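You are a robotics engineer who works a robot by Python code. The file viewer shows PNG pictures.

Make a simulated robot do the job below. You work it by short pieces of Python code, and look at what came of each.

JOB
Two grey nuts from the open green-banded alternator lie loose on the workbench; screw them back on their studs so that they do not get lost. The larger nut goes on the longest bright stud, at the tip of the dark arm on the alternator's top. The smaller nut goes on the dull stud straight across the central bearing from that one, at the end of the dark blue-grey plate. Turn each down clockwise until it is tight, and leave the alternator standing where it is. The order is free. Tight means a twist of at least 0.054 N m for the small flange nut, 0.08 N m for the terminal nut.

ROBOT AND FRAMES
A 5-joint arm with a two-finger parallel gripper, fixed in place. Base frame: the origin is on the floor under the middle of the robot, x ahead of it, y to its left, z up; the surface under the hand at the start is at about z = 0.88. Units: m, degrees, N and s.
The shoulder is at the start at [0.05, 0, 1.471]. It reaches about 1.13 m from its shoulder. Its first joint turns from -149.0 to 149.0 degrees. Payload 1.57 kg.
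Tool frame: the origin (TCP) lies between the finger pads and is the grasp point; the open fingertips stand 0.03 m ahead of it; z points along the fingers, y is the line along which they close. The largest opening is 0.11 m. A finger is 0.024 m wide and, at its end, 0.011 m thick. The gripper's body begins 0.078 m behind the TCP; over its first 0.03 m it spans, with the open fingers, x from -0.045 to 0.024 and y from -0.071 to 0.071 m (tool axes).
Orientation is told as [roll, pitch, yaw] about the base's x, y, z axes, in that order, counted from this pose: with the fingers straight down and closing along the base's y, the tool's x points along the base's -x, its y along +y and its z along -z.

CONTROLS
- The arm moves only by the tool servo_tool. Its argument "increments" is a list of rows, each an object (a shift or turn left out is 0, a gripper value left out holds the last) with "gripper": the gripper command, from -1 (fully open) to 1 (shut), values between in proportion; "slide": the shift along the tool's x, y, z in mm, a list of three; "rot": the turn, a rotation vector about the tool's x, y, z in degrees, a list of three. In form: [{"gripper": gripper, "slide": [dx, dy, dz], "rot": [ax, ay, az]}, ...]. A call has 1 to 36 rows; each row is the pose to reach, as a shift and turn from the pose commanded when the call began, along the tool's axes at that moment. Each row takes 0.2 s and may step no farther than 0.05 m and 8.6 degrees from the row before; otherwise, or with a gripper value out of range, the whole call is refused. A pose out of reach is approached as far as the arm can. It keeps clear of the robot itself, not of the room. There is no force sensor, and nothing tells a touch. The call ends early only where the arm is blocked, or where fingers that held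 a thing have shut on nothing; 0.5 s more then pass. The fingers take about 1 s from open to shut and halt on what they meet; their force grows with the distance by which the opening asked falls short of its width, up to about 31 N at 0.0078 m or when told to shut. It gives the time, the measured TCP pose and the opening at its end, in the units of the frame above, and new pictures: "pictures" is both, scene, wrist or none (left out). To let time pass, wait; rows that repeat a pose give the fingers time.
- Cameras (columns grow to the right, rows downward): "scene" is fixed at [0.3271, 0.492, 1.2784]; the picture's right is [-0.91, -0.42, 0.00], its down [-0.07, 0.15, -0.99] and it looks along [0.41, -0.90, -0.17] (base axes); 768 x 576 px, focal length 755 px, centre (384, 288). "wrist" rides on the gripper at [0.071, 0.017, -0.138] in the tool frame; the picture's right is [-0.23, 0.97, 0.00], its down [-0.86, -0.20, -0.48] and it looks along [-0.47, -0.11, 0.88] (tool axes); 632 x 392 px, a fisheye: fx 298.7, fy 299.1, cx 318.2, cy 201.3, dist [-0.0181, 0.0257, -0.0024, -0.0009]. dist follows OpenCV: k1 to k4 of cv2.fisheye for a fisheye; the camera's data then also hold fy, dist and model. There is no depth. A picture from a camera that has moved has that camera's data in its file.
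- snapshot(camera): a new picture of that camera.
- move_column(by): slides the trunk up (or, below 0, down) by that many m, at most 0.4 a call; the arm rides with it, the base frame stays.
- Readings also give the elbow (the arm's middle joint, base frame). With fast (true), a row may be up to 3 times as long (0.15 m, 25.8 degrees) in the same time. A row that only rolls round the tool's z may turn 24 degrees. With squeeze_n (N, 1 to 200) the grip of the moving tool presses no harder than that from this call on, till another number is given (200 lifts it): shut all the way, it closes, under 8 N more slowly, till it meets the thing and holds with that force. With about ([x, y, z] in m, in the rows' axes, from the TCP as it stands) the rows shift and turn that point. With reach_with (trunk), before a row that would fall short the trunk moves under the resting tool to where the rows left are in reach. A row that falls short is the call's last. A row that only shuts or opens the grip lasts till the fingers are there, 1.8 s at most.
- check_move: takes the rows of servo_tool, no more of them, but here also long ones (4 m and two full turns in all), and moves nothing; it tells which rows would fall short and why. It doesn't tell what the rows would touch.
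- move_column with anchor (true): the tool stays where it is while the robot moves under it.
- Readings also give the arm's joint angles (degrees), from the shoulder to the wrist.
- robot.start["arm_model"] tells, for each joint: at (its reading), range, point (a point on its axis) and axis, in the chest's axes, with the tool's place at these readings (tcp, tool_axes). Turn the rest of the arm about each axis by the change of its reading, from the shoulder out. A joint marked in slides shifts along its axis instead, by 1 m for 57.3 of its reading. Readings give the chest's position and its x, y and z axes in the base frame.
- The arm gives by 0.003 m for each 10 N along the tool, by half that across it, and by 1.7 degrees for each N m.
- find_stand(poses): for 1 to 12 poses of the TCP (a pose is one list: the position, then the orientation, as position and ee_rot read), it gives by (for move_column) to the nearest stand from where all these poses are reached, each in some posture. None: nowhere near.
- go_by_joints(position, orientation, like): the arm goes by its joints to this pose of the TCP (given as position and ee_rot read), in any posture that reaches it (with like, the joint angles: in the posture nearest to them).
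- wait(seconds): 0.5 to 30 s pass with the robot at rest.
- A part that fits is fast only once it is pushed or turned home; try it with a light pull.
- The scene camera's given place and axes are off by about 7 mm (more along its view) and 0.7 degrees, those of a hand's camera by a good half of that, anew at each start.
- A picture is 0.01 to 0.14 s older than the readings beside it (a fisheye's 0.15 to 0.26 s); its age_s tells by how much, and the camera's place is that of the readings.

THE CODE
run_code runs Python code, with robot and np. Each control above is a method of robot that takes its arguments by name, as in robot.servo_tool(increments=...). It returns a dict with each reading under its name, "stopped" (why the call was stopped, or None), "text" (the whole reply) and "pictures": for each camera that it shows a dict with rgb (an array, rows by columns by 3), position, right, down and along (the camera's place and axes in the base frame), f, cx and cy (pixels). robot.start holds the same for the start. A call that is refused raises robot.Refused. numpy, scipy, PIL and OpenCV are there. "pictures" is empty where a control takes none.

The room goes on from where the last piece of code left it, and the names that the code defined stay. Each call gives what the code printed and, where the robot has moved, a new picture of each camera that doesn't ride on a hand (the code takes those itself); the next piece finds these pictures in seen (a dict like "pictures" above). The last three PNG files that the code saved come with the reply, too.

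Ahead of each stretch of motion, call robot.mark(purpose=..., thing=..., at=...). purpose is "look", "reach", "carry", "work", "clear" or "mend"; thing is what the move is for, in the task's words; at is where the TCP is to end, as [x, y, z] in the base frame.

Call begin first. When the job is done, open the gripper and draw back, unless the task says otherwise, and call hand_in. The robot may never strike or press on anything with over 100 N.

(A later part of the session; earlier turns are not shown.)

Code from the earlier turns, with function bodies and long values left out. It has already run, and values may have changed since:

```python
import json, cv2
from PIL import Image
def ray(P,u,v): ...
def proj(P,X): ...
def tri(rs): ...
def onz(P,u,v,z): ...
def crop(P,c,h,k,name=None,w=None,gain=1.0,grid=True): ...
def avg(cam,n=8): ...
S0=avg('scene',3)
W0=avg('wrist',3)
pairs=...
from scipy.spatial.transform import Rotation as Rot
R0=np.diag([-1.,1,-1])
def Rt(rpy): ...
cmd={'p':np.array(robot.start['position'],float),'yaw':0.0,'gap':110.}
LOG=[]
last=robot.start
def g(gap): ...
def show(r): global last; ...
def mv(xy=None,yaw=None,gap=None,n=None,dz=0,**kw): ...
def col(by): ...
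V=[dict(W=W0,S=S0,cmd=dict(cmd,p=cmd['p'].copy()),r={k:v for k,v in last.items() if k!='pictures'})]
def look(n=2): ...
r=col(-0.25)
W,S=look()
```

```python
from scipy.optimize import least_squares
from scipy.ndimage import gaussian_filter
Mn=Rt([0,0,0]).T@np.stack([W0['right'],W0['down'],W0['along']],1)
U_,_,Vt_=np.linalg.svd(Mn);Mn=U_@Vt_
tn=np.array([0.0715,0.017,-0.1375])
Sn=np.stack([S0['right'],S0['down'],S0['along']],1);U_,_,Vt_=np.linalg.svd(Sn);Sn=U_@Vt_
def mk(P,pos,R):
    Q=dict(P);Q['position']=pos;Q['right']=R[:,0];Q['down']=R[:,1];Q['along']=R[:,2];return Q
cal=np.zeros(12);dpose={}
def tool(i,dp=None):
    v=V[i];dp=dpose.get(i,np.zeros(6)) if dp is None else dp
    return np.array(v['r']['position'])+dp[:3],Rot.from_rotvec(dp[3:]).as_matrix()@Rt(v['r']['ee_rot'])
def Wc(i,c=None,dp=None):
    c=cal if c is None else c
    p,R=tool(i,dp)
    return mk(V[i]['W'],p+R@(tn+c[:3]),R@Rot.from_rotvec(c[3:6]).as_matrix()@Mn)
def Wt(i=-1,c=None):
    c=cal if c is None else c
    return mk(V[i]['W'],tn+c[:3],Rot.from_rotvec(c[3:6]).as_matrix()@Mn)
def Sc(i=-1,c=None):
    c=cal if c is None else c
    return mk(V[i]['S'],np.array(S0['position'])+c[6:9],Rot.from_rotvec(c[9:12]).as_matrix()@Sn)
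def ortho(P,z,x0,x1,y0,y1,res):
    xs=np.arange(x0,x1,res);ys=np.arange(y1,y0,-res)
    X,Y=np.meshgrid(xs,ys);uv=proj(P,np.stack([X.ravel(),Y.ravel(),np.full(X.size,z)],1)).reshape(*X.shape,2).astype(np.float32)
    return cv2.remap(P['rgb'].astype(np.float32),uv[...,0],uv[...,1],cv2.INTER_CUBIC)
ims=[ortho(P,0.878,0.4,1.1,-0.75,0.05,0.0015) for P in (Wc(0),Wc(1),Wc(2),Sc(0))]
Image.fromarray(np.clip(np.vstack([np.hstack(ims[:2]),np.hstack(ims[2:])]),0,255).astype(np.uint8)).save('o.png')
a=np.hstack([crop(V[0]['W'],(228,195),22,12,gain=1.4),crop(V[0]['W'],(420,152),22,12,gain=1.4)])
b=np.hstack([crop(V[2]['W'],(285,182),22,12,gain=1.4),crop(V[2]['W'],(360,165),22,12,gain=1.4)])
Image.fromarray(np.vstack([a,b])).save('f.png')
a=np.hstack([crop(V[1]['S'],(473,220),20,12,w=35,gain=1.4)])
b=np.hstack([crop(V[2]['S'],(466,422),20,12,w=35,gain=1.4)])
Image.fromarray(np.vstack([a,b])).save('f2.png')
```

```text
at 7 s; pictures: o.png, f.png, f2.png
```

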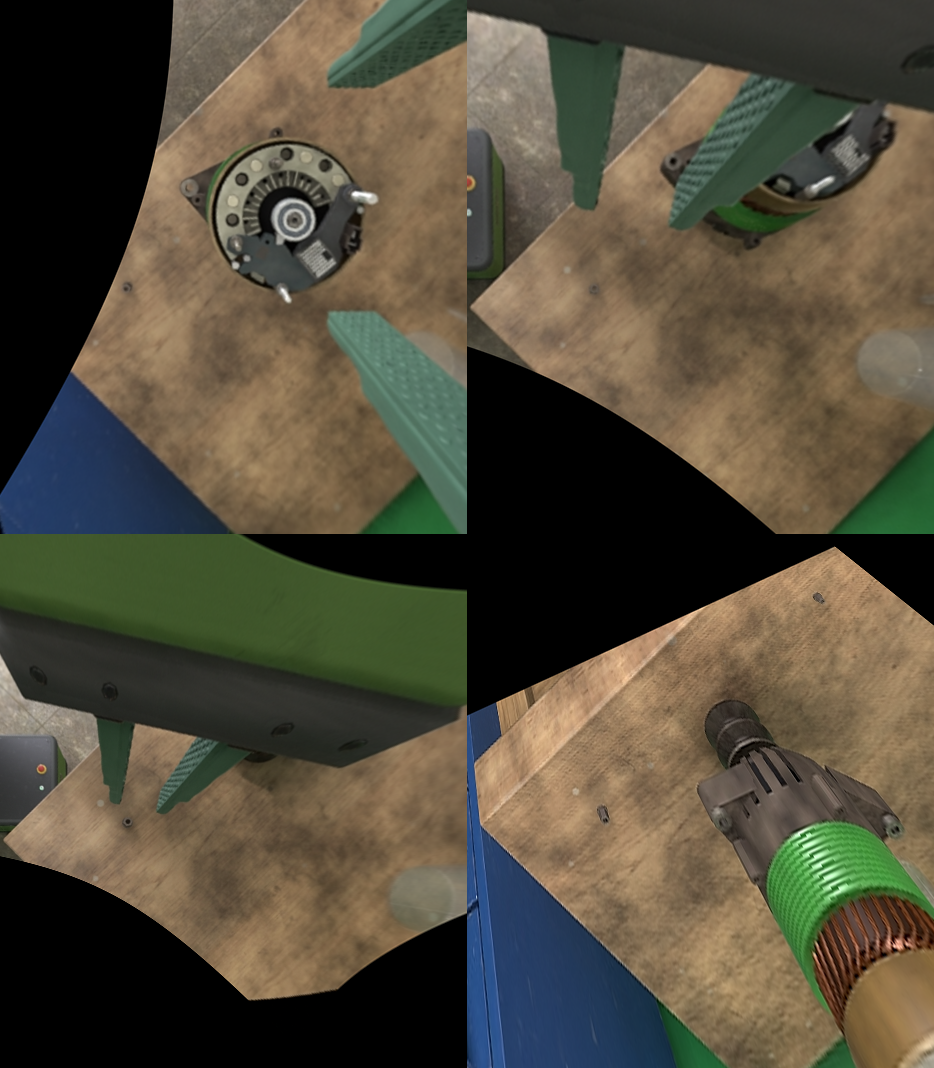

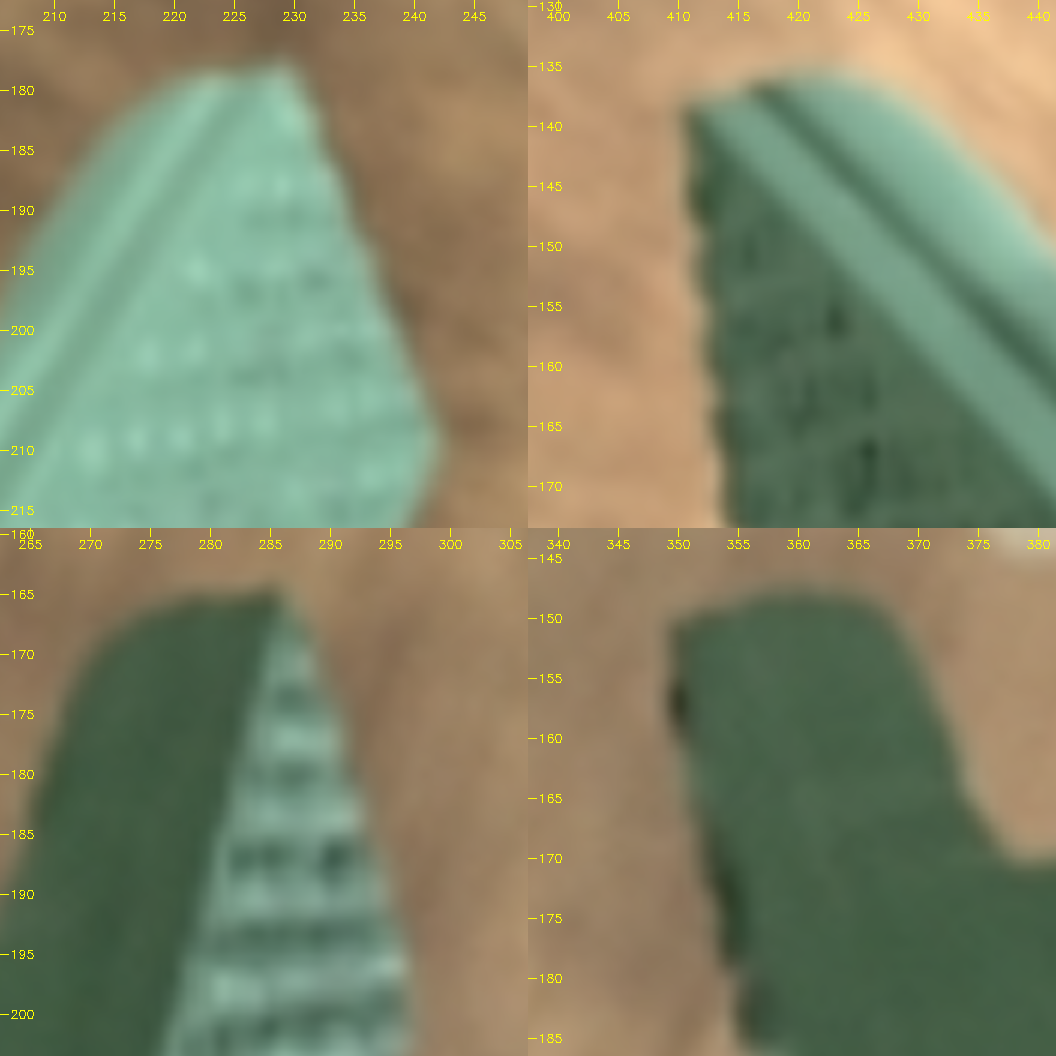

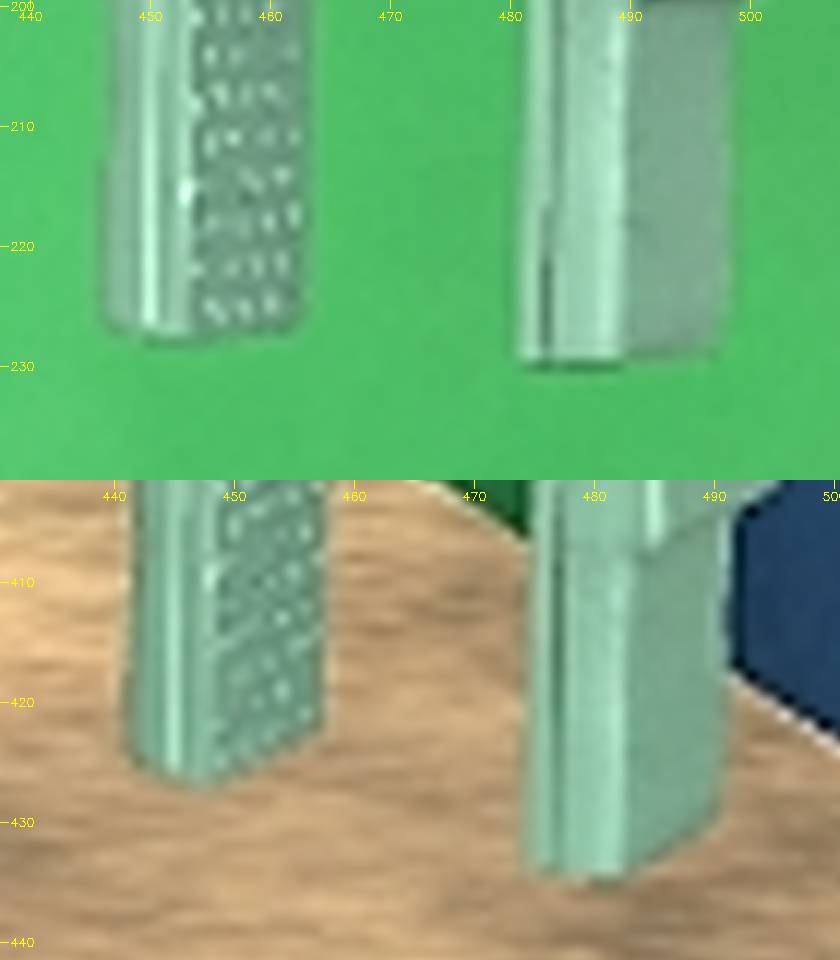

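```python
def cam(key,c=None,dps=None):
    if key[0]=='S': return Sc(key[1],c)
    return Wc(key[1],c,None if dps is None else dps.get(key[1]))
BX=(0.4,1.25,-0.75,0.25);RES=0.001
def prep(key,z):
    P=cam(key);o=ortho(P,z,*BX,RES)
    s=cv2.GaussianBlur(o,(0,0),1.0)
    m=(s[...,0]>1.12*s[...,1])&(s[...,1]>1.10*s[...,2])&(s[...,0]>55)&(s[...,0]<1.6*s[...,1])
    xs=np.arange(BX[0],BX[1],RES);ys=np.arange(BX[3],BX[2],-RES);X,Y=np.meshgrid(xs,ys)
    m&=((Y+0.41)<(X-0.41)*1.0-0.025)&((Y+0.41)>-(X-0.41)+0.025)
    # hide what the alternator covers
    o_=P['position']
    for zz in np.arange(0.88,1.11,0.02):
        t=(zz-z)/(o_[2]-z);m&=np.hypot(X+(o_[0]-X)*t-0.793,Y+(o_[1]-Y)*t+0.247)>(0.085 if zz>0.92 else 0.05)
    gI=np.log(o.mean(2).clip(5));hp=cv2.GaussianBlur(gI,(0,0),1.6)-cv2.GaussianBlur(gI,(0,0),9)
    return hp.astype(np.float32),m,P
def match(ka,kb,z,sr=25,h=24,th=0.72):
    A,ma,Pa=prep(ka,z);B,mb,Pb=prep(kb,z);out=[]
    for y in range(h+sr,A.shape[0]-h-sr,24):
        for x in range(h+sr,A.shape[1]-h-sr,24):
            e=h+5
            if ma[y-e:y+e+1,x-e:x+e+1].mean()<0.995 or mb[y-e:y+e+1,x-e:x+e+1].mean()<0.995: continue
            cc=cv2.matchTemplate(B[y-h-sr:y+h+sr+1,x-h-sr:x+h+sr+1],A[y-h:y+h+1,x-h:x+h+1],cv2.TM_CCOEFF_NORMED)
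            j,i=np.unravel_index(cc.argmax(),cc.shape)
            if cc[j,i]<th or min(i,j)==0 or max(i,j)==2*sr: continue
            gx=(cc[j,i+1]-cc[j,i-1])/2;gy=(cc[j+1,i]-cc[j-1,i])/2
            hxy=(cc[j+1,i+1]+cc[j-1,i-1]-cc[j+1,i-1]-cc[j-1,i+1])/4
            H=np.array([[cc[j,i+1]+cc[j,i-1]-2*cc[j,i],hxy],[hxy,cc[j+1,i]+cc[j-1,i]-2*cc[j,i]]])
            d=-np.linalg.solve(H,[gx,gy])
            if np.abs(d).max()>1.5: continue
            dx=i-sr+d[0];dy=j-sr+d[1]
            Xa=[BX[0]+x*RES,BX[3]-y*RES,z];Xb=[BX[0]+(x+dx)*RES,BX[3]-(y+dy)*RES,z]
            out.append(np.r_[proj(Pa,Xa),proj(Pb,Xb)])
    return np.array(out)
def rays(P,uv):
    uv=np.atleast_2d(uv).astype(float)
    if P.get('model')=='fisheye':
        K=np.array([[P['f'],0,P['cx']],[0,P['fy'],P['cy']],[0,0,1.]])
        xy=cv2.fisheye.undistortPoints(np.ascontiguousarray(uv[None]),K,np.array(P['dist'],float))[0]
    else: xy=(uv-[P['cx'],P['cy']])/P['f']
    return xy[:,:1]*P['right']+xy[:,1:]*P['down']+P['along']
def onzs(P,uv,z):
    d=rays(P,uv);return P['position']+d*((z-P['position'][2])/d[:,2:])
MT={}
PAIRS=[(('W',0),('W',1)),(('W',0),('W',2)),(('W',1),('W',2)),(('S',0),('W',0)),(('S',0),('W',1)),(('S',0),('W',2))]
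for p in PAIRS:
    MT[p]=match(*p,0.878,th=0.72 if p[0][0]=='W' else 0.6);print(p,len(MT[p]))
FW=[(1,-55,229.7,177.3),(-1,-55,242.3,209.3),(1,55,410.3,138.2),(1,-18,286.0,164.3),(-1,-18,297,198),(1,18,349.2,150.2)]
FS=[(1,-1,-18,453.4,227.9),(1,1,-18,462.8,227.2),(1,-1,18,480.6,230),(2,-1,-18,448.3,427.2),(2,1,-18,457.5,422.7),(2,-1,18,474.3,434.3),(0,1,55,248.2,236.2),(0,-1,-55,285.5,227),(0,1,-55,302.7,227.6)]
PT={k:{('S',0):a,('W',0):b} for k,(a,b) in pairs.items() if k in('bigtop','othertop','bearing','nutA')}
geo=np.array([0.878,0.0115,0.030,0.0]) # bench z, pad half width, tip, gap offset
def BA(verbose=True):
    global cal,dpose,geo
    idx=sorted({k[1] for p in MT for k in p if k[0]=='W'}|{f[0] for f in FS}|{k[1] for o in PT.values() for k in o if k[0]=='W'})
    def res(x,parts=False):
        c=x[:12];ge=x[12:16];dps={i:x[16+6*n:22+6*n] for n,i in enumerate(idx)};o={}
        o['prior']=np.r_[c[:3]/0.003,c[3:6]/0.006,c[6:9]/0.007,c[9:12]/0.012,(ge[1]-0.0115)/0.001,(ge[2]-0.03)/0.0007,ge[3]/0.0005]
        o['pose']=np.concatenate([np.r_[d[:3]/0.0004,d[3:]/0.0012] for d in dps.values()])
        for (ka,kb),m in MT.items():
            if len(m)==0: continue
            X=onzs(cam(kb,c,dps),m[:,2:],ge[0]);o[str((ka,kb))]=(np.atleast_2d(proj(cam(ka,c,dps),X))-m[:,:2]).ravel()/(0.4 if ka[0]=='W' else 0.7)
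        P=Wt(0,c);o['fw']=np.concatenate([proj(P,[s*ge[1],y/1000+np.sign(y)*ge[3],ge[2]])-[u,v] for s,y,u,v in FW])/0.5
        l=[]
        for i,s,y,u,v in FS:
            p,R=tool(i,dps[i]);l.append(proj(Sc(0,c),p+R@[s*ge[1],y/1000+np.sign(y)*ge[3],ge[2]])-[u,v])
        o['fs']=np.concatenate(l)/0.5
        for k,ob in PT.items():
            cs={kk:cam(kk,c,dps) for kk in ob};X,_=tri([ray(cs[kk],*ob[kk]) for kk in ob])
            o[k]=np.concatenate([proj(cs[kk],X)-ob[kk] for kk in ob])/0.6
        return o if parts else np.concatenate(list(o.values()))
    x0=np.r_[cal,geo,np.concatenate([dpose.get(i,np.zeros(6)) for i in idx])]
    s=least_squares(res,x0,loss='soft_l1',x_scale=0.001,diff_step=None)
    x=s.x;cal=x[:12];geo=x[12:16];dpose={i:x[16+6*n:22+6*n] for n,i in enumerate(idx)}
    sd=np.sqrt(np.diag(np.linalg.inv(s.jac.T@s.jac)))
    if verbose:
        print('cal mm/mrad',(cal*1000).round(2),'\nsd',(sd[:16]*1000).round(2),'\ngeo',(geo*1000).round(2))
        for i in idx: print(i,(dpose[i]*1000).round(2))
        print({k:round(float(np.sqrt(np.mean(v**2))),2) for k,v in res(x,True).items()})
np.set_printoptions(suppress=True,linewidth=160)
BA(False)
for p in PAIRS:
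    MT[p]=match(*p,geo[0],sr=6,th=0.75 if p[0][0]=='W' else 0.62);print(p,len(MT[p]))
BA()
for k,ob in PT.items(): print(k,tri([ray(cam(kk),*ob[kk]) for kk in ob]))
a=np.hstack([crop(V[1]['W'],(320,89),14,18,gain=1.5),crop(V[2]['W'],(323,129),14,18,gain=1.5)])
Image.fromarray(a).save('n.png')
```

```text
(('W', 0), ('W', 1)) 126
(('W', 0), ('W', 2)) 80
(('W', 1), ('W', 2)) 176
(('S', 0), ('W', 0)) 111
(('S', 0), ('W', 1)) 106
(('S', 0), ('W', 2)) 60
(('W', 0), ('W', 1)) 126
(('W', 0), ('W', 2)) 82
(('W', 1), ('W', 2)) 175
(('S', 0), ('W', 0)) 130
(('S', 0), ('W', 1)) 129
(('S', 0), ('W', 2)) 80
cal mm/mrad [-0.58 -2.74  2.42  1.93 -2.29 -1.43 -5.16  0.39  2.28 -7.54  6.88 -5.69] 
sd [0.33 0.31 0.87 1.15 0.89 2.2  2.   2.41 1.   0.55 0.41 2.22 1.17 0.16 0.7  0.18] 
geo [878.35  11.76  29.92   1.04]
0 [ 0.49  0.03 -0.38  0.99 -0.04  0.81]
1 [-0.07 -0.06 -0.11  0.49  0.13 -6.25]
2 [-0.28  0.02  1.06 -0.62 -2.63  1.13]
{'prior': 0.72, 'pose': 1.57, "(('W', 0), ('W', 1))": 0.18, "(('W', 0), ('W', 2))": 0.32, "(('W', 1), ('W', 2))": 0.28, "(('S', 0), ('W', 0))": 0.19, "(('S', 0), ('W', 1))": 0.24, "(('S', 0), ('W', 2))": 0.24, 'fw': 0.57, 'fs': 1.21, 'bigtop': 0.35, 'othertop': 0.31, 'bearing': 0.11, 'nutA': 0.19}
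bigtop (array([ 0.84601663, -0.23110261,  1.106763  ]), [np.float64(0.0003122837758243286), np.float64(0.0003122837758242999)])
othertop (array([ 0.78277117, -0.31717437,  1.09362554]), [np.float64(0.00029050764563025506), np.float64(0.0002905076456300695)])
bearing (array([ 0.78900125, -0.25098066,  1.08784184]), [np.float64(9.955751187416355e-05), np.float64(9.955751187406819e-05)])
nutA (array([ 0.5938443 , -0.38226243,  0.88574167]), [np.float64(0.00024004105650004312), np.float64(0.00024004105649983275)])
at 7 s; pictures: n.png
```

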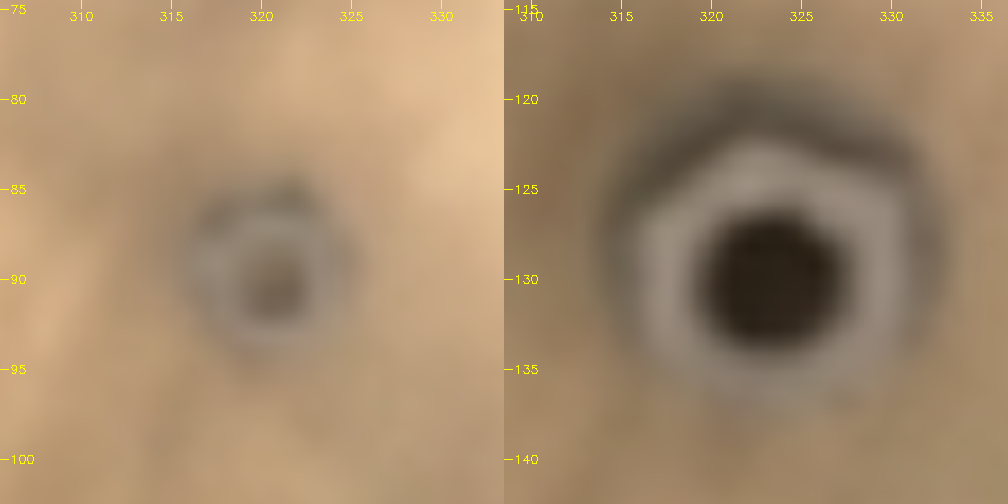

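```python
PT['nutA'][('W',2)]=(323.4,130.1);PT['nutA'][('W',1)]=(320.6,90.3)
BA()
NA,e=tri([ray(cam(kk),*PT['nutA'][kk]) for kk in PT['nutA']]);print(NA,e)
NA2=onz(Wc(2),323.4,130.1,NA[2]);print(NA2)
def orth(P,c,h=0.012,n=480,gain=1.5,hexa=None,circ=()):
    res=2*h/n
    o=np.ascontiguousarray(np.clip(ortho(P,c[2],c[0]-h,c[0]+h-1e-9,c[1]-h+1e-9,c[1]+h,res)*gain,0,255).astype(np.uint8))
    if hexa:
        af,a=hexa;r=af/2/np.cos(np.pi/6)/res
        for k in range(6):
            t=np.radians(a+30+60*k);cv2.circle(o,(int(n/2+r*np.cos(t)),int(n/2-r*np.sin(t))),3,(255,255,0),-1)
    for r in circ: cv2.circle(o,(n//2,n//2),int(r/res),(0,255,255),1)
    cv2.drawMarker(o,(n//2,n//2),(255,0,0),cv2.MARKER_CROSS,10,1)
    return o
def hexang(P,c,r0,r1):
    th=np.radians(np.arange(0,360,2));out=[]
    for r in np.linspace(r0,r1,5):
        uv=proj(P,np.stack([c[0]+r*np.cos(th),c[1]+r*np.sin(th),np.full(th.size,c[2])],1)).astype(np.float32)
        v=cv2.remap(P['rgb'].astype(np.float32)[...,2].copy(),uv[None,:,0],uv[None,:,1],cv2.INTER_CUBIC)[0]
        z=(v*np.exp(6j*th)).mean();out.append((round(r*1000,1),round((np.degrees(np.angle(z))/6+30)%60,1),round(abs(z),1)))
    return out
print(hexang(Wc(2),NA2,0.0055,0.007))
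Image.fromarray(np.hstack([orth(Wc(2),NA2),orth(Wc(2),NA2,hexa=(0.012,167.6),circ=(0.0034,0.008))])).save('n.png')
```

```text
cal mm/mrad [-0.58 -2.74  2.42  1.94 -2.29 -1.42 -5.18  0.41  2.27 -7.54  6.87 -5.68] 
sd [0.33 0.31 0.87 1.15 0.89 2.2  2.   2.41 1.   0.55 0.41 2.22 1.17 0.16 0.7  0.18] 
geo [878.35  11.76  29.92   1.04]
0 [ 0.49  0.03 -0.37  1.   -0.04  0.82]
1 [-0.07 -0.06 -0.11  0.49  0.13 -6.24]
2 [-0.28  0.03  1.07 -0.62 -2.62  1.12]
{'prior': 0.72, 'pose': 1.57, "(('W', 0), ('W', 1))": 0.18, "(('W', 0), ('W', 2))": 0.32, "(('W', 1), ('W', 2))": 0.28, "(('S', 0), ('W', 0))": 0.19, "(('S', 0), ('W', 1))": 0.24, "(('S', 0), ('W', 2))": 0.24, 'fw': 0.57, 'fs': 1.21, 'bigtop': 0.35, 'othertop': 0.31, 'bearing': 0.11, 'nutA': 0.35}
[ 0.59370879 -0.38219541  0.88571384] [np.float64(0.0003307820476428915), np.float64(0.00020978643451671688), np.float64(0.00036519530105045953), np.float64(0.00039905715927661606)]
[ 0.59354565 -0.3825369   0.88571384]
[(np.float64(5.5), np.float64(41.0), np.float64(1.4)), (np.float64(5.9), np.float64(41.5), np.float64(2.1)), (np.float64(6.2), np.float64(42.1), np.float64(2.3)), (np.float64(6.6), np.float64(42.5), np.float64(2.0)), (np.float64(7.0), np.float64(42.9), np.float64(1.3))]
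at 7 s; pictures: n.png
```

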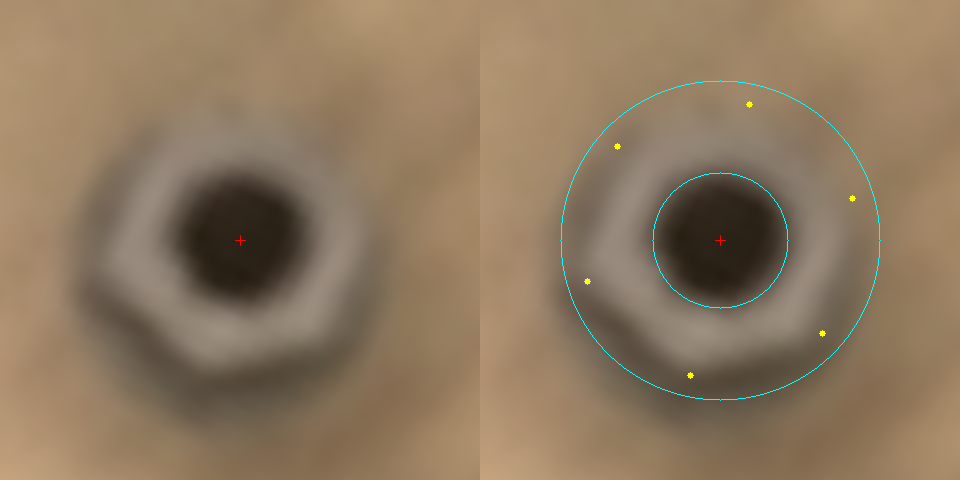

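```python
robot.mark(purpose='reach',thing='larger nut',at=[0.5935,-0.3825,0.911])
r=mv((0.5925,-0.3834),73,24,n=3)
r=col(-0.065)
W,S=look()
i=len(V)-1
a=np.hstack([crop(W,(322,170),40,7,gain=1.4),crop(S,(470,470),28,10,gain=1.4)])
Image.fromarray(a).save('n.png')
```

```text
t 7.7 pos [0.5938, -0.3826, 0.9824] rot [-0.1, -0.1, 73.1] gap 0.024 q [35.2, 0.0, 0.0, 8.3, 0.1, -90.0, -108.3] chest [-0.0002, -0.0001, 1.2219] stop None | cmd [ 0.5925 -0.3834  0.9835] 73.0
t 8.9 pos [0.5942, -0.3825, 0.918] rot [-0.1, -0.1, 73.0] gap 0.024 q [35.2, 0.0, 0.0, 8.3, 0.1, -90.0, -108.2] chest [-0.0005, -0.0005, 1.1552] stop None | cmd [ 0.5925 -0.3834  0.9185] 73.0
view 3 cam in tool [ 0.0719  0.0169 -0.1359]
at 9 s; pictures: scene, n.png
```

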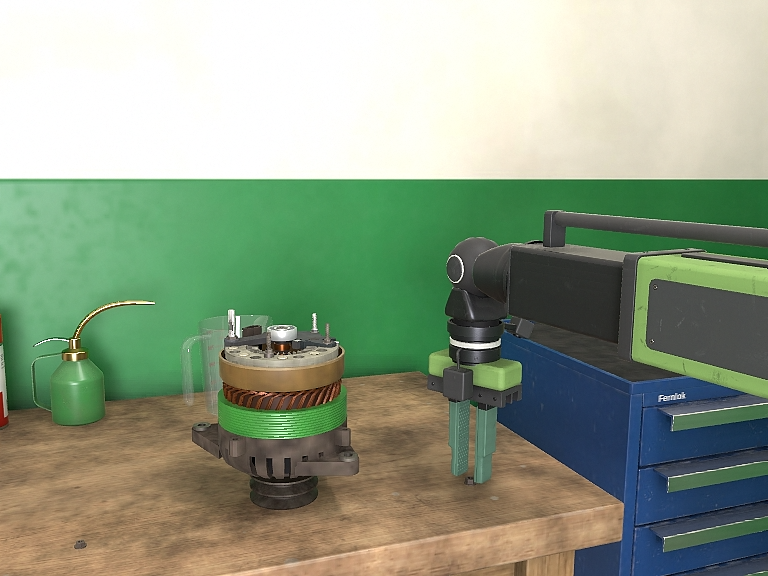

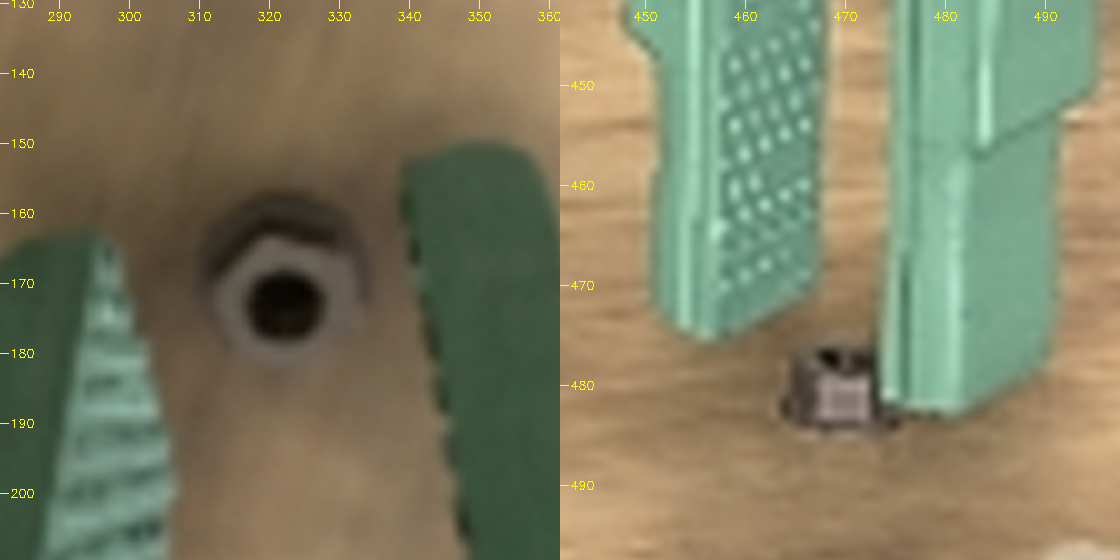

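```python
def darkc(P,c,r=8):
    im=P['rgb'].mean(2);c=np.array(c,float)
    Y,X=np.mgrid[:im.shape[0],:im.shape[1]]
    for _ in range(3):
        m=np.hypot(X-c[0],Y-c[1])<r;v=im[m];lo,hi=np.percentile(v,10),np.percentile(v,80)
        w=np.clip((hi-0.25*(hi-lo)-v)/(0.5*(hi-lo)),0,1);c=np.array([(w*X[m]).sum(),(w*Y[m]).sum()])/w.sum()
    return c,np.sqrt(w.sum()/np.pi)
c3,rr=darkc(V[3]['W'],(322,173));print(c3,rr,darkc(V[2]['W'],(323.4,130),6))
PT['nutA'][('W',3)]=tuple(c3)
FS+=[(3,-1,-12,457.2,475.5),(3,1,-12,467.2,470.2),(3,-1,12,473.6,482.0)]
FW+=[(1,-12,296.4,162.2),(1,12,338.8,152.4)]
for p in [(('W',2),('W',3)),(('W',1),('W',3)),(('W',0),('W',3)),(('S',0),('W',3))]:
    MT[p]=match(*p,geo[0],sr=8,th=0.75 if p[0][0]=='W' else 0.62);print(p,len(MT[p]))
BA()
NA,e=tri([ray(cam(kk),*PT['nutA'][kk]) for kk in PT['nutA']]);print(NA,np.round(e,4))
NA2=onz(Wc(3),*c3,NA[2]);p,R=tool(3);print('nut in tool',R.T@(NA2-p)*1000,'bench in tool',(p[2]-geo[0])*1000)
print(hexang(Wc(3),NA2,0.0055,0.007))
Image.fromarray(np.hstack([orth(Wc(3),NA2,gain=2),orth(Wc(3),NA2,gain=2,hexa=(0.0115,163),circ=(0.0034,0.0075))])).save('n.png')
```

```text
[322.1955064  173.21918904] 5.221754 (array([323.38426653, 130.1925602 ]), np.float32(3.9573154))
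(('W', 2), ('W', 3)) 116
(('W', 1), ('W', 3)) 116
(('W', 0), ('W', 3)) 60
(('S', 0), ('W', 3)) 62
cal mm/mrad [-0.3  -2.75  1.83  1.54 -2.27 -1.59 -5.08  1.87  2.47 -7.58  6.9  -6.14] 
sd [0.28 0.26 0.8  0.9  0.78 2.25 2.   1.84 1.04 0.53 0.38 2.27 0.86 0.16 0.69 0.15] 
geo [877.99  11.75  29.94   1.05]
0 [ 1.06  0.05 -0.48  1.03 -0.01  0.34]
1 [ 0.13  0.03 -0.24  0.79 -0.05 -6.77]
2 [-0.14  0.23  0.51 -0.56 -2.95  0.61]
3 [-0.78 -0.4   0.21 -0.24  0.12  0.91]
{'prior': 0.72, 'pose': 1.53, "(('W', 0), ('W', 1))": 0.18, "(('W', 0), ('W', 2))": 0.32, "(('W', 1), ('W', 2))": 0.28, "(('S', 0), ('W', 0))": 0.19, "(('S', 0), ('W', 1))": 0.24, "(('S', 0), ('W', 2))": 0.24, "(('W', 2), ('W', 3))": 0.58, "(('W', 1), ('W', 3))": 0.39, "(('W', 0), ('W', 3))": 0.36, "(('S', 0), ('W', 3))": 0.36, 'fw': 0.75, 'fs': 1.21, 'bigtop': 0.37, 'othertop': 0.35, 'bearing': 0.15, 'nutA': 0.4}
[ 0.59372112 -0.38223919  0.88524742] [0.0004 0.0002 0.0002 0.0005 0.0003]
nut in tool [-0.34671165  0.07009981 32.96672404] bench in tool 40.22049080486945
[(np.float64(5.5), np.float64(51.7), np.float64(0.9)), (np.float64(5.9), np.float64(48.3), np.float64(1.8)), (np.float64(6.2), np.float64(46.7), np.float64(2.5)), (np.float64(6.6), np.float64(45.5), np.float64(2.5)), (np.float64(7.0), np.float64(45.3), np.float64(1.7))]
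at 9 s; pictures: n.png
```

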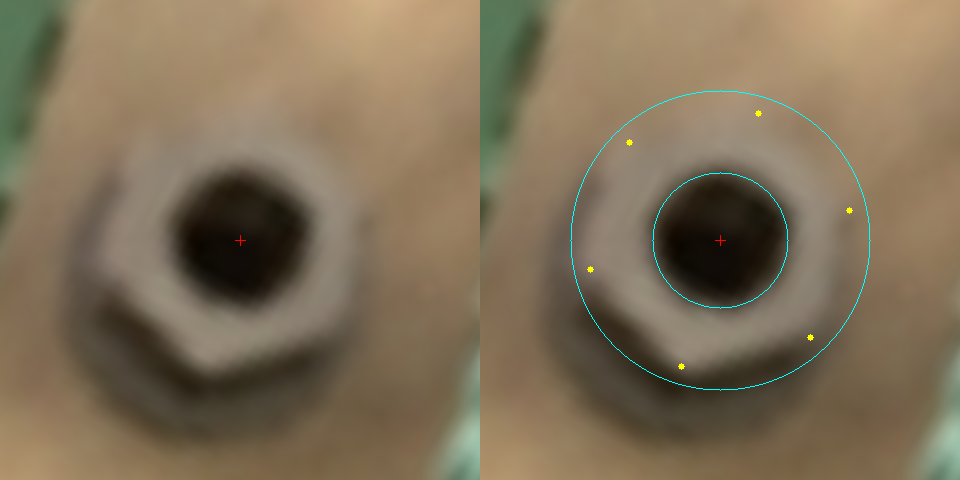

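```python
def grip(gap,sq=None,n=1):
    kw={} if sq is None else {'squeeze_n':sq}
    r=robot.servo_tool(increments=[{'gripper':g(gap)}]*n,**kw);cmd['gap']=gap;show(r);return r
r=col(-0.0076)
Wa,Sa=look()
r=grip(0,14)
W,S=look()
a=np.hstack([crop(Wa,(322,175),30,8,gain=1.6),crop(Sa,(470,473),24,10,gain=1.4)])
b=np.hstack([crop(W,(322,175),30,8,gain=1.6),crop(S,(470,473),24,10,gain=1.4)])
Image.fromarray(np.vstack([a,b])).save('n.png')
print(darkc(Wa,(322,178)),darkc(W,(322,178)))
```

```text
t 9.6 pos [0.5933, -0.3834, 0.9104] rot [-0.1, -0.1, 73.0] gap 0.024 q [35.2, 0.0, 0.0, 8.3, 0.1, -90.0, -108.2] chest [0.0004, 0.0005, 1.1488] stop None | cmd [ 0.5925 -0.3834  0.9109] 73.0
view 4 cam in tool [ 0.0709  0.0167 -0.1358]
t 11.0 pos [0.5939, -0.3845, 0.911] rot [-0.1, -0.1, 73.1] gap 0.0115 q [35.2, 0.0, 0.0, 8.3, 0.1, -90.0, -108.3] chest [0.0004, 0.0005, 1.1489] stop None | cmd [ 0.5925 -0.3834  0.9109] 73.0
view 5 cam in tool [ 0.0717  0.0172 -0.1355]
(array([322.00745744, 178.54460139]), np.float32(5.398235)) (array([322.76046033, 180.23198413]), np.float32(5.47856))
at 11 s; pictures: scene, n.png
```

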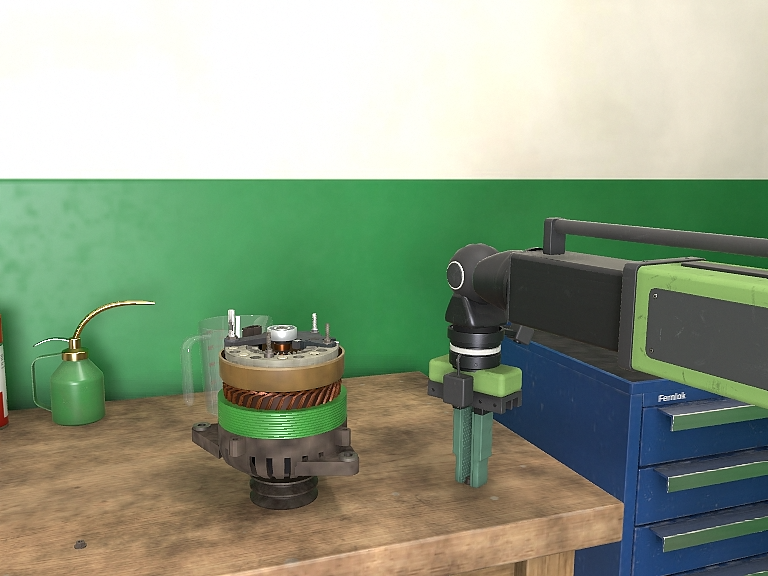

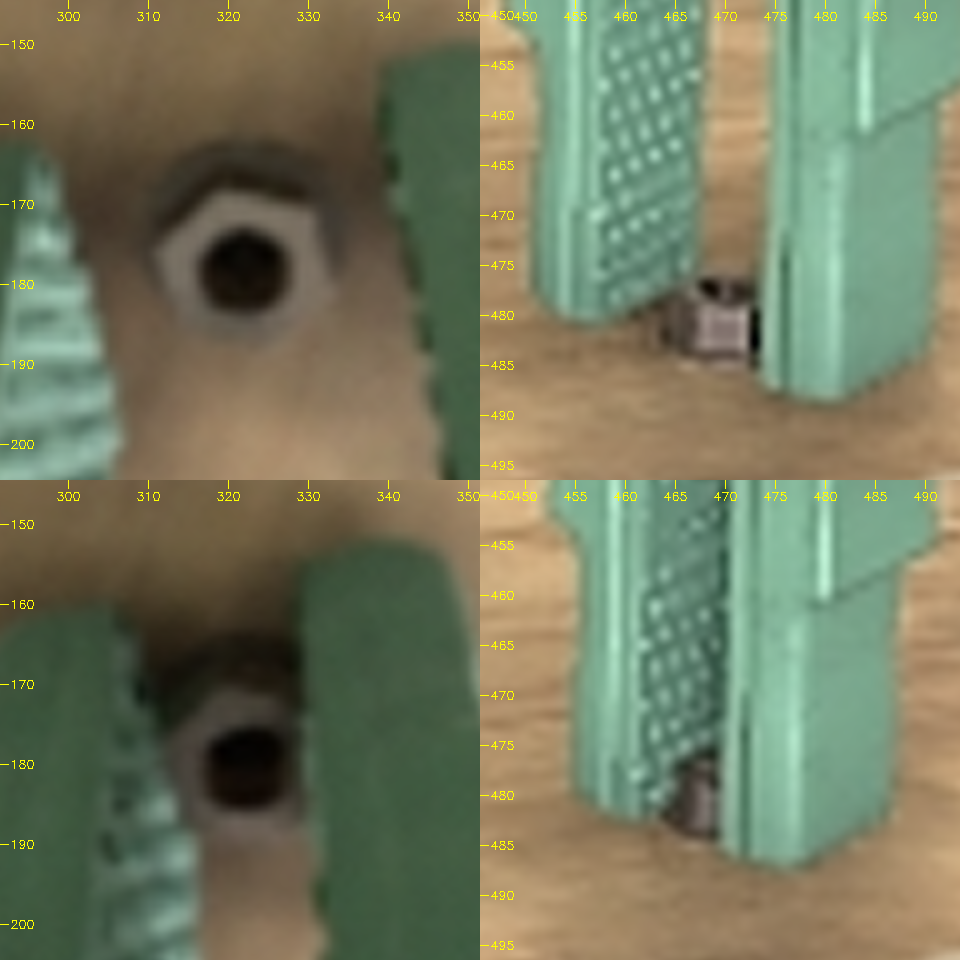

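```python
for p in [(('W',3),('W',4)),(('W',3),('W',5)),(('W',2),('W',5))]:
    MT[p]=match(*p,geo[0],sr=8,th=0.75);print(p,len(MT[p]))
BA()
for i,c in ((3,c3),(4,(322.007,178.545)),(5,(322.76,180.23))):
    X=onz(Wc(i),*c,geo[0]+0.00725);p,R=tool(i);print(i,(p*1000).round(2),Rot.from_matrix(R@R0.T).as_euler('xyz',degrees=True).round(2),(X*1000).round(2),(R.T@(X-p)*1000).round(2))
```

```text
(('W', 3), ('W', 4)) 122
(('W', 3), ('W', 5)) 76
(('W', 2), ('W', 5)) 69
cal mm/mrad [-0.34 -2.79  1.88  1.65 -2.1  -2.3  -5.56  1.34  2.48 -7.61  6.87 -5.38] 
sd [0.27 0.25 0.8  0.74 0.69 2.25 1.98 1.77 1.02 0.53 0.38 2.26 0.85 0.16 0.69 0.15] 
geo [878.06  11.75  29.93   1.04]
0 [ 1.09 -0.01 -0.42  0.92 -0.25  0.36]
1 [ 0.24 -0.1  -0.22  0.56 -0.21 -6.8 ]
2 [ 0.06 -0.03  0.57 -0.59 -3.    0.58]
3 [-0.59 -0.71  0.31 -0.08  0.12  0.95]
4 [ 0.01  0.15  0.44 -0.15  0.    1.04]
5 [-0.47  0.63 -3.17 -0.05  0.24 -0.84]
{'prior': 0.72, 'pose': 1.88, "(('W', 0), ('W', 1))": 0.18, "(('W', 0), ('W', 2))": 0.32, "(('W', 1), ('W', 2))": 0.28, "(('S', 0), ('W', 0))": 0.19, "(('S', 0), ('W', 1))": 0.24, "(('S', 0), ('W', 2))": 0.24, "(('W', 2), ('W', 3))": 0.58, "(('W', 1), ('W', 3))": 0.39, "(('W', 0), ('W', 3))": 0.36, "(('S', 0), ('W', 3))": 0.36, "(('W', 3), ('W', 4))": 0.38, "(('W', 3), ('W', 5))": 2.11, "(('W', 2), ('W', 5))": 0.78, 'fw': 0.75, 'fs': 1.22, 'bigtop': 0.36, 'othertop': 0.34, 'bearing': 0.14, 'nutA': 0.4}
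3 [ 593.61 -383.21  918.31] [-0.1  -0.09 73.05] [ 593.71 -382.81  885.31] [-0.35  0.07 33.  ]
4 [ 593.31 -383.25  910.84] [-0.1  -0.09 73.06] [ 593.67 -382.78  885.31] [-0.51 -0.17 25.54]
5 [ 593.43 -383.87  907.83] [-0.09 -0.09 73.05] [ 593.29 -383.45  885.31] [-0.32  0.29 22.52]
at 11 s; pictures: none, as the robot has not moved
```

```python
def shift(A,B,box,guess=(0,0)):
    x0,y0,x1,y1=box
    a=np.log(A['rgb'].mean(2).astype(np.float32).clip(5));b=np.log(B['rgb'].mean(2).astype(np.float32).clip(5))
    M=np.array([[1,0,x0+guess[0]],[0,1,y0+guess[1]]],np.float32)
    cc,M=cv2.findTransformECC(a[y0:y1,x0:x1].copy(),b,M,cv2.MOTION_TRANSLATION,(3,100,1e-6),None,3)
    return np.array([M[0,2]-x0,M[1,2]-y0]).round(2),round(cc,3)
print('scene body',shift(V[4]['S'],V[5]['S'],(425,320,520,400)),'arm',shift(V[4]['S'],V[5]['S'],(620,250,760,380)))
for box in [(150,60,230,140),(280,20,360,90),(390,140,460,210),(60,120,140,200)]:
    print(box,shift(V[4]['W'],V[5]['W'],box))
W,S=look()
print('scene body',shift(V[4]['S'],S,(425,320,520,400)))
for box in [(150,60,230,140),(280,20,360,90),(390,140,460,210),(60,120,140,200)]:
    print(box,shift(V[4]['W'],W,box))
Image.fromarray(np.vstack([V[4]['W']['rgb'],V[5]['W']['rgb']]).astype(np.uint8)).save('w.png')
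```

```text
scene body (array([0.19, 0.26], dtype=float32), 0.981) arm (array([0.33, 0.61], dtype=float32), 0.989)
(150, 60, 230, 140) (array([-1.23,  1.71], dtype=float32), 0.977)
(280, 20, 360, 90) (array([0.55, 1.19], dtype=float32), 0.994)
(390, 140, 460, 210) (array([1.69, 2.9 ], dtype=float32), 0.994)
(60, 120, 140, 200) (array([-1.84,  2.2 ], dtype=float32), 0.998)
view 6 cam in tool [ 0.0717  0.0172 -0.1355]
scene body (array([0.18, 0.26], dtype=float32), 0.981)
(150, 60, 230, 140) (array([-1.25,  1.7 ], dtype=float32), 0.977)
(280, 20, 360, 90) (array([0.56, 1.22], dtype=float32), 0.994)
(390, 140, 460, 210) (array([1.66, 2.92], dtype=float32), 0.994)
(60, 120, 140, 200) (array([-1.83,  2.21], dtype=float32), 0.998)
at 11 s; pictures: w.png
```

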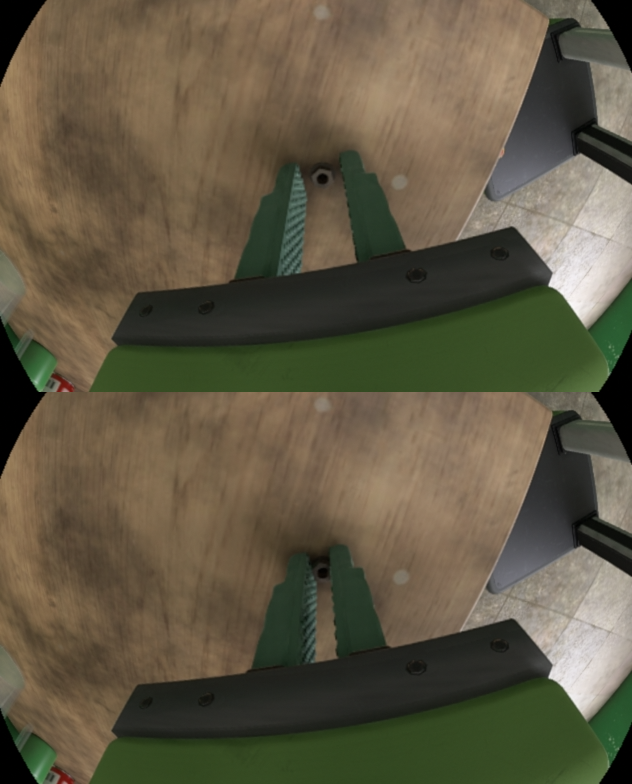

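```python
SIG={1:[.001,.001,.0005,.002,.002,.02],2:[.0005,.0005,.005,.003,.003,.002],3:[.0005,.0005,.005,.003,.003,.002],4:[.0005,.0005,.005,.003,.003,.002]}
DS=np.array([.0005,.0005,.0005,.0012,.0012,.0012])
def BA(verbose=True):
    global cal,dpose,geo
    idx=sorted({k[1] for p in MT for k in p if k[0]=='W'}|{f[0] for f in FS}|{k[1] for o in PT.values() for k in o if k[0]=='W'})
    def res(x,parts=False):
        x=x*0.001
        c=x[:12];ge=x[12:16];dps={i:x[16+6*n:22+6*n] for n,i in enumerate(idx)};o={}
        o['prior']=np.r_[c[:3]/0.003,c[3:6]/0.006,c[6:9]/0.007,c[9:12]/0.012,(ge[1]-0.0115)/0.001,(ge[2]-0.03)/0.0005,ge[3]/0.001]
        o['pose']=np.concatenate([d/np.array(SIG.get(i,DS)) for i,d in dps.items()])
        CC={}
        def cm(k):
            if k not in CC: CC[k]=cam(k,c,dps)
            return CC[k]
        for (ka,kb),m in MT.items():
            if len(m)==0: continue
            X=onzs(cm(kb),m[:,2:],ge[0]);o['%s%d-%s%d'%(*ka,*kb)]=(np.atleast_2d(proj(cm(ka),X))-m[:,:2]).ravel()/(0.4 if ka[0]=='W' else 0.7)
        P=Wt(0,c);o['fw']=np.concatenate([proj(P,[s*ge[1],y/1000+np.sign(y)*ge[3],ge[2]])-[u,v] for s,y,u,v in FW])/0.5
        l=[]
        for i,s,y,u,v in FS:
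            p,R=tool(i,np.zeros(6) if i in SIG else dps[i]);l.append((proj(Sc(0,c),p+R@[s*ge[1],y/1000+np.sign(y)*ge[3],ge[2]])-[u,v])/(0.9 if i in SIG else 0.5))
        o['fs']=np.concatenate(l)
        for k,ob in PT.items():
            X,_=tri([ray(cm(kk),*ob[kk]) for kk in ob])
            o[k]=np.concatenate([proj(cm(kk),X)-ob[kk] for kk in ob])/0.6
        return o if parts else np.concatenate(list(o.values()))
    x0=np.r_[cal,geo,np.concatenate([dpose.get(i,np.zeros(6)) for i in idx])]*1000
    s=least_squares(res,x0,loss='soft_l1',f_scale=2,max_nfev=30)
    x=s.x/1000;cal=x[:12];geo=x[12:16];dpose={i:x[16+6*n:22+6*n] for n,i in enumerate(idx)}
    sd=np.sqrt(np.diag(np.linalg.inv(s.jac.T@s.jac)))
    if verbose:
        print('cal mm/mrad',(cal*1000).round(2),'\nsd',(sd[:16]).round(2),'\ngeo',(geo*1000).round(2))
        for i in idx: print(i,(dpose[i]*1000).round(2))
        print({k:round(float(np.sqrt(np.mean(v**2))),2) for k,v in res(s.x,True).items()})
    return res(s.x,True)
def prune(o):
    for p in MT:
        if len(MT[p]):
            e=np.linalg.norm(o['%s%d-%s%d'%(*p[0],*p[1])].reshape(-1,2),axis=1);MT[p]=MT[p][e<1.5]
FS+=[(5,-1,-5.75,461.7,482.0),(5,-1,5.75,469.4,486.0)]
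FW+=[(1,-5.75,306.2,159.8),(1,5.75,328.7,154.8)]
o=BA(False);prune(o);o=BA()
NA,e=tri([ray(cam(kk),*PT['nutA'][kk]) for kk in PT['nutA']]);print(NA,np.round(e,4))
for i,c in ((3,c3),(4,(322.007,178.545)),(5,(322.76,180.23))):
    X=onz(Wc(i),*c,NA[2]);p,R=tool(i);print(i,(p*1000).round(2),Rot.from_matrix(R@R0.T).as_euler('xyz',degrees=True).round(2),(X*1000).round(2),(R.T@(X-p)*1000).round(2))
print(o['fs'].reshape(-1,2).round(1).tolist(),o['fw'].reshape(-1,2).round(1).tolist())
a=np.hstack([crop(V[4]['W'],(322,176),20,14,gain=2.2),crop(V[6]['W'],(322,176),20,14,gain=3.2)])
Image.fromarray(a).save('n.png')
```

```text
cal mm/mrad [-1.05 -2.85  3.7   1.4  -2.34 -1.38 -3.02 -2.82  1.53 -7.67  6.69 -6.24] 
sd [0.26 0.23 0.61 0.87 0.85 2.04 1.81 1.32 0.83 0.52 0.38 2.01 0.65 0.13 0.5  0.11] 
geo [879.51  11.61  29.92   0.82]
0 [ 0.2  -0.27 -0.16 -0.23 -0.07  0.3 ]
1 [ 0.53  0.14  0.29 -0.07 -0.36 -6.83]
2 [ 0.31  0.02  2.9  -0.3  -2.32  0.6 ]
3 [-0.4  -0.55  2.84  0.03  0.48  0.97]
4 [0.22 0.3  3.03 0.11 0.43 1.09]
5 [-0.27  0.79 -0.64  0.29  0.39 -0.79]
{'prior': 0.57, 'pose': 0.57, 'W0-W1': 0.17, 'W0-W2': 0.23, 'W1-W2': 0.19, 'S0-W0': 0.18, 'S0-W1': 0.17, 'S0-W2': 0.19, 'W2-W3': 0.24, 'W1-W3': 0.23, 'W0-W3': 0.25, 'S0-W3': 0.22, 'W3-W4': 0.23, 'W3-W5': 0.39, 'W2-W5': 0.33, 'fw': 0.52, 'fs': 0.64, 'bigtop': 0.31, 'othertop': 0.24, 'bearing': 0.06, 'nutA': 0.37}
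[ 0.59427676 -0.38196548  0.88669914] [0.0004 0.0002 0.0002 0.0005 0.0003]
3 [ 593.8  -383.05  920.84] [-0.07 -0.09 73.06] [ 594.06 -382.22  886.7 ] [-0.82  0.04 34.14]
4 [ 593.52 -383.1   913.43] [-0.07 -0.1  73.06] [ 594.04 -382.18  886.7 ] [-0.99 -0.2  26.73]
5 [ 593.63 -383.71  910.36] [-0.07 -0.11 73.05] [ 593.64 -382.87  886.7 ] [-0.77  0.26 23.66]
[[-0.5, 0.2], [0.1, -0.3], [0.0, -0.1], [-0.2, 0.6], [0.3, 0.1], [0.1, 0.0], [-0.3, -1.7], [0.2, -0.9], [-0.3, -0.3], [-0.7, 0.7], [-0.1, 0.6], [-0.4, -0.2], [-1.1, 1.9], [0.6, -0.2]] [[-0.0, 0.6], [-0.6, -0.1], [-0.1, 0.5], [0.9, -0.6], [-0.9, -0.4], [-0.1, 0.3], [-0.3, -0.9], [0.4, 0.1], [0.7, -0.7], [-0.4, -0.2]]
at 11 s; pictures: n.png
```

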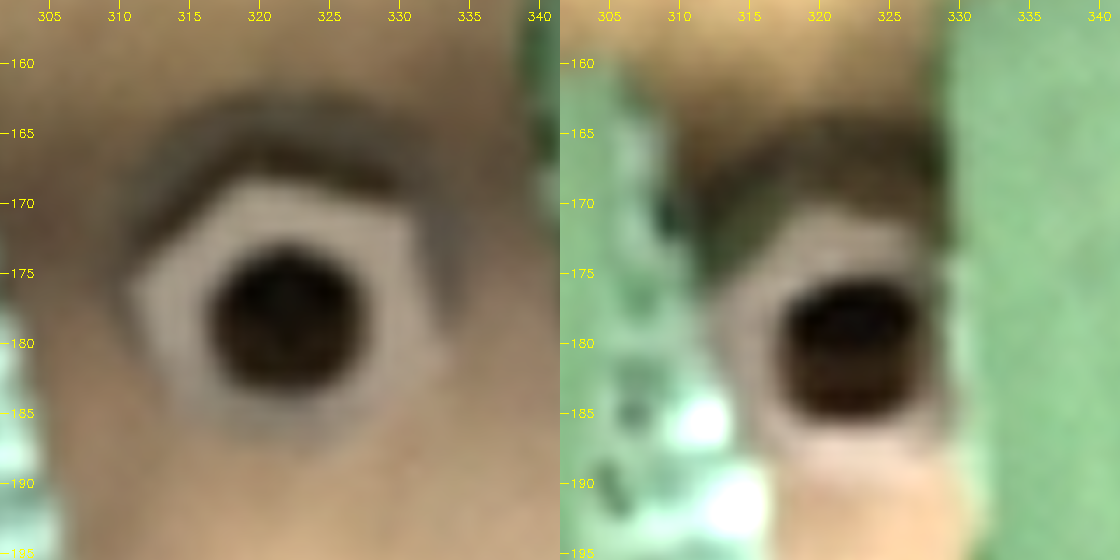

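```python
BT,e=tri([ray(cam(kk),*PT['bigtop'][kk]) for kk in PT['bigtop']]);print(BT,e)
robot.mark(purpose='carry',thing='larger nut to the longest bright stud',at=[float(BT[0]),float(BT[1]),float(BT[2]+0.029)])
r=col(0.243)
r=mv(BT[:2]+[0.0006,-0.0008]-np.array([0.0005,0]),126)
show(robot.wait(seconds=0.5))
W,S=look()
a=np.hstack([crop(W,(322,170),40,7,gain=1.4),crop(S,(232,305),35,8,gain=1.2)])
Image.fromarray(a).save('n.png')
Image.fromarray(W['rgb'].astype(np.uint8)).resize((1264,784),Image.LANCZOS).save('w.png')
```

```text
[ 0.84554544 -0.23146812  1.10698283] [np.float64(0.0002768683774400397), np.float64(0.00027686837744002183)]
t 14.2 pos [0.5936, -0.3839, 1.1536] rot [-0.1, -0.1, 73.0] gap 0.0115 q [35.2, 0.0, 0.0, 8.3, 0.0, -90.0, -108.3] chest [-0.0002, -0.0006, 1.3911] stop None | cmd [ 0.5925 -0.3834  1.1539] 73.0
t 17.1 pos [0.846, -0.2339, 1.154] rot [-0.1, -0.2, 125.9] gap 0.0115 q [16.4, 0.0, 0.0, 17.8, 0.2, -90.0, -142.5] chest [-0.0001, -0.0005, 1.391] stop None | cmd [ 0.8456 -0.2323  1.1539] 126.0
t 17.6 pos [0.8459, -0.2339, 1.154] rot [-0.2, -0.2, 125.9] gap 0.0115 q [16.5, 0.0, 0.0, 17.8, 0.2, -89.9, -142.4] chest [-0.0002, -0.0006, 1.391] stop None | cmd [ 0.8456 -0.2323  1.1539] 126.0
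view 7 cam in tool [ 0.0713  0.0184 -0.1362]
at 18 s; pictures: scene, n.png, w.png
```

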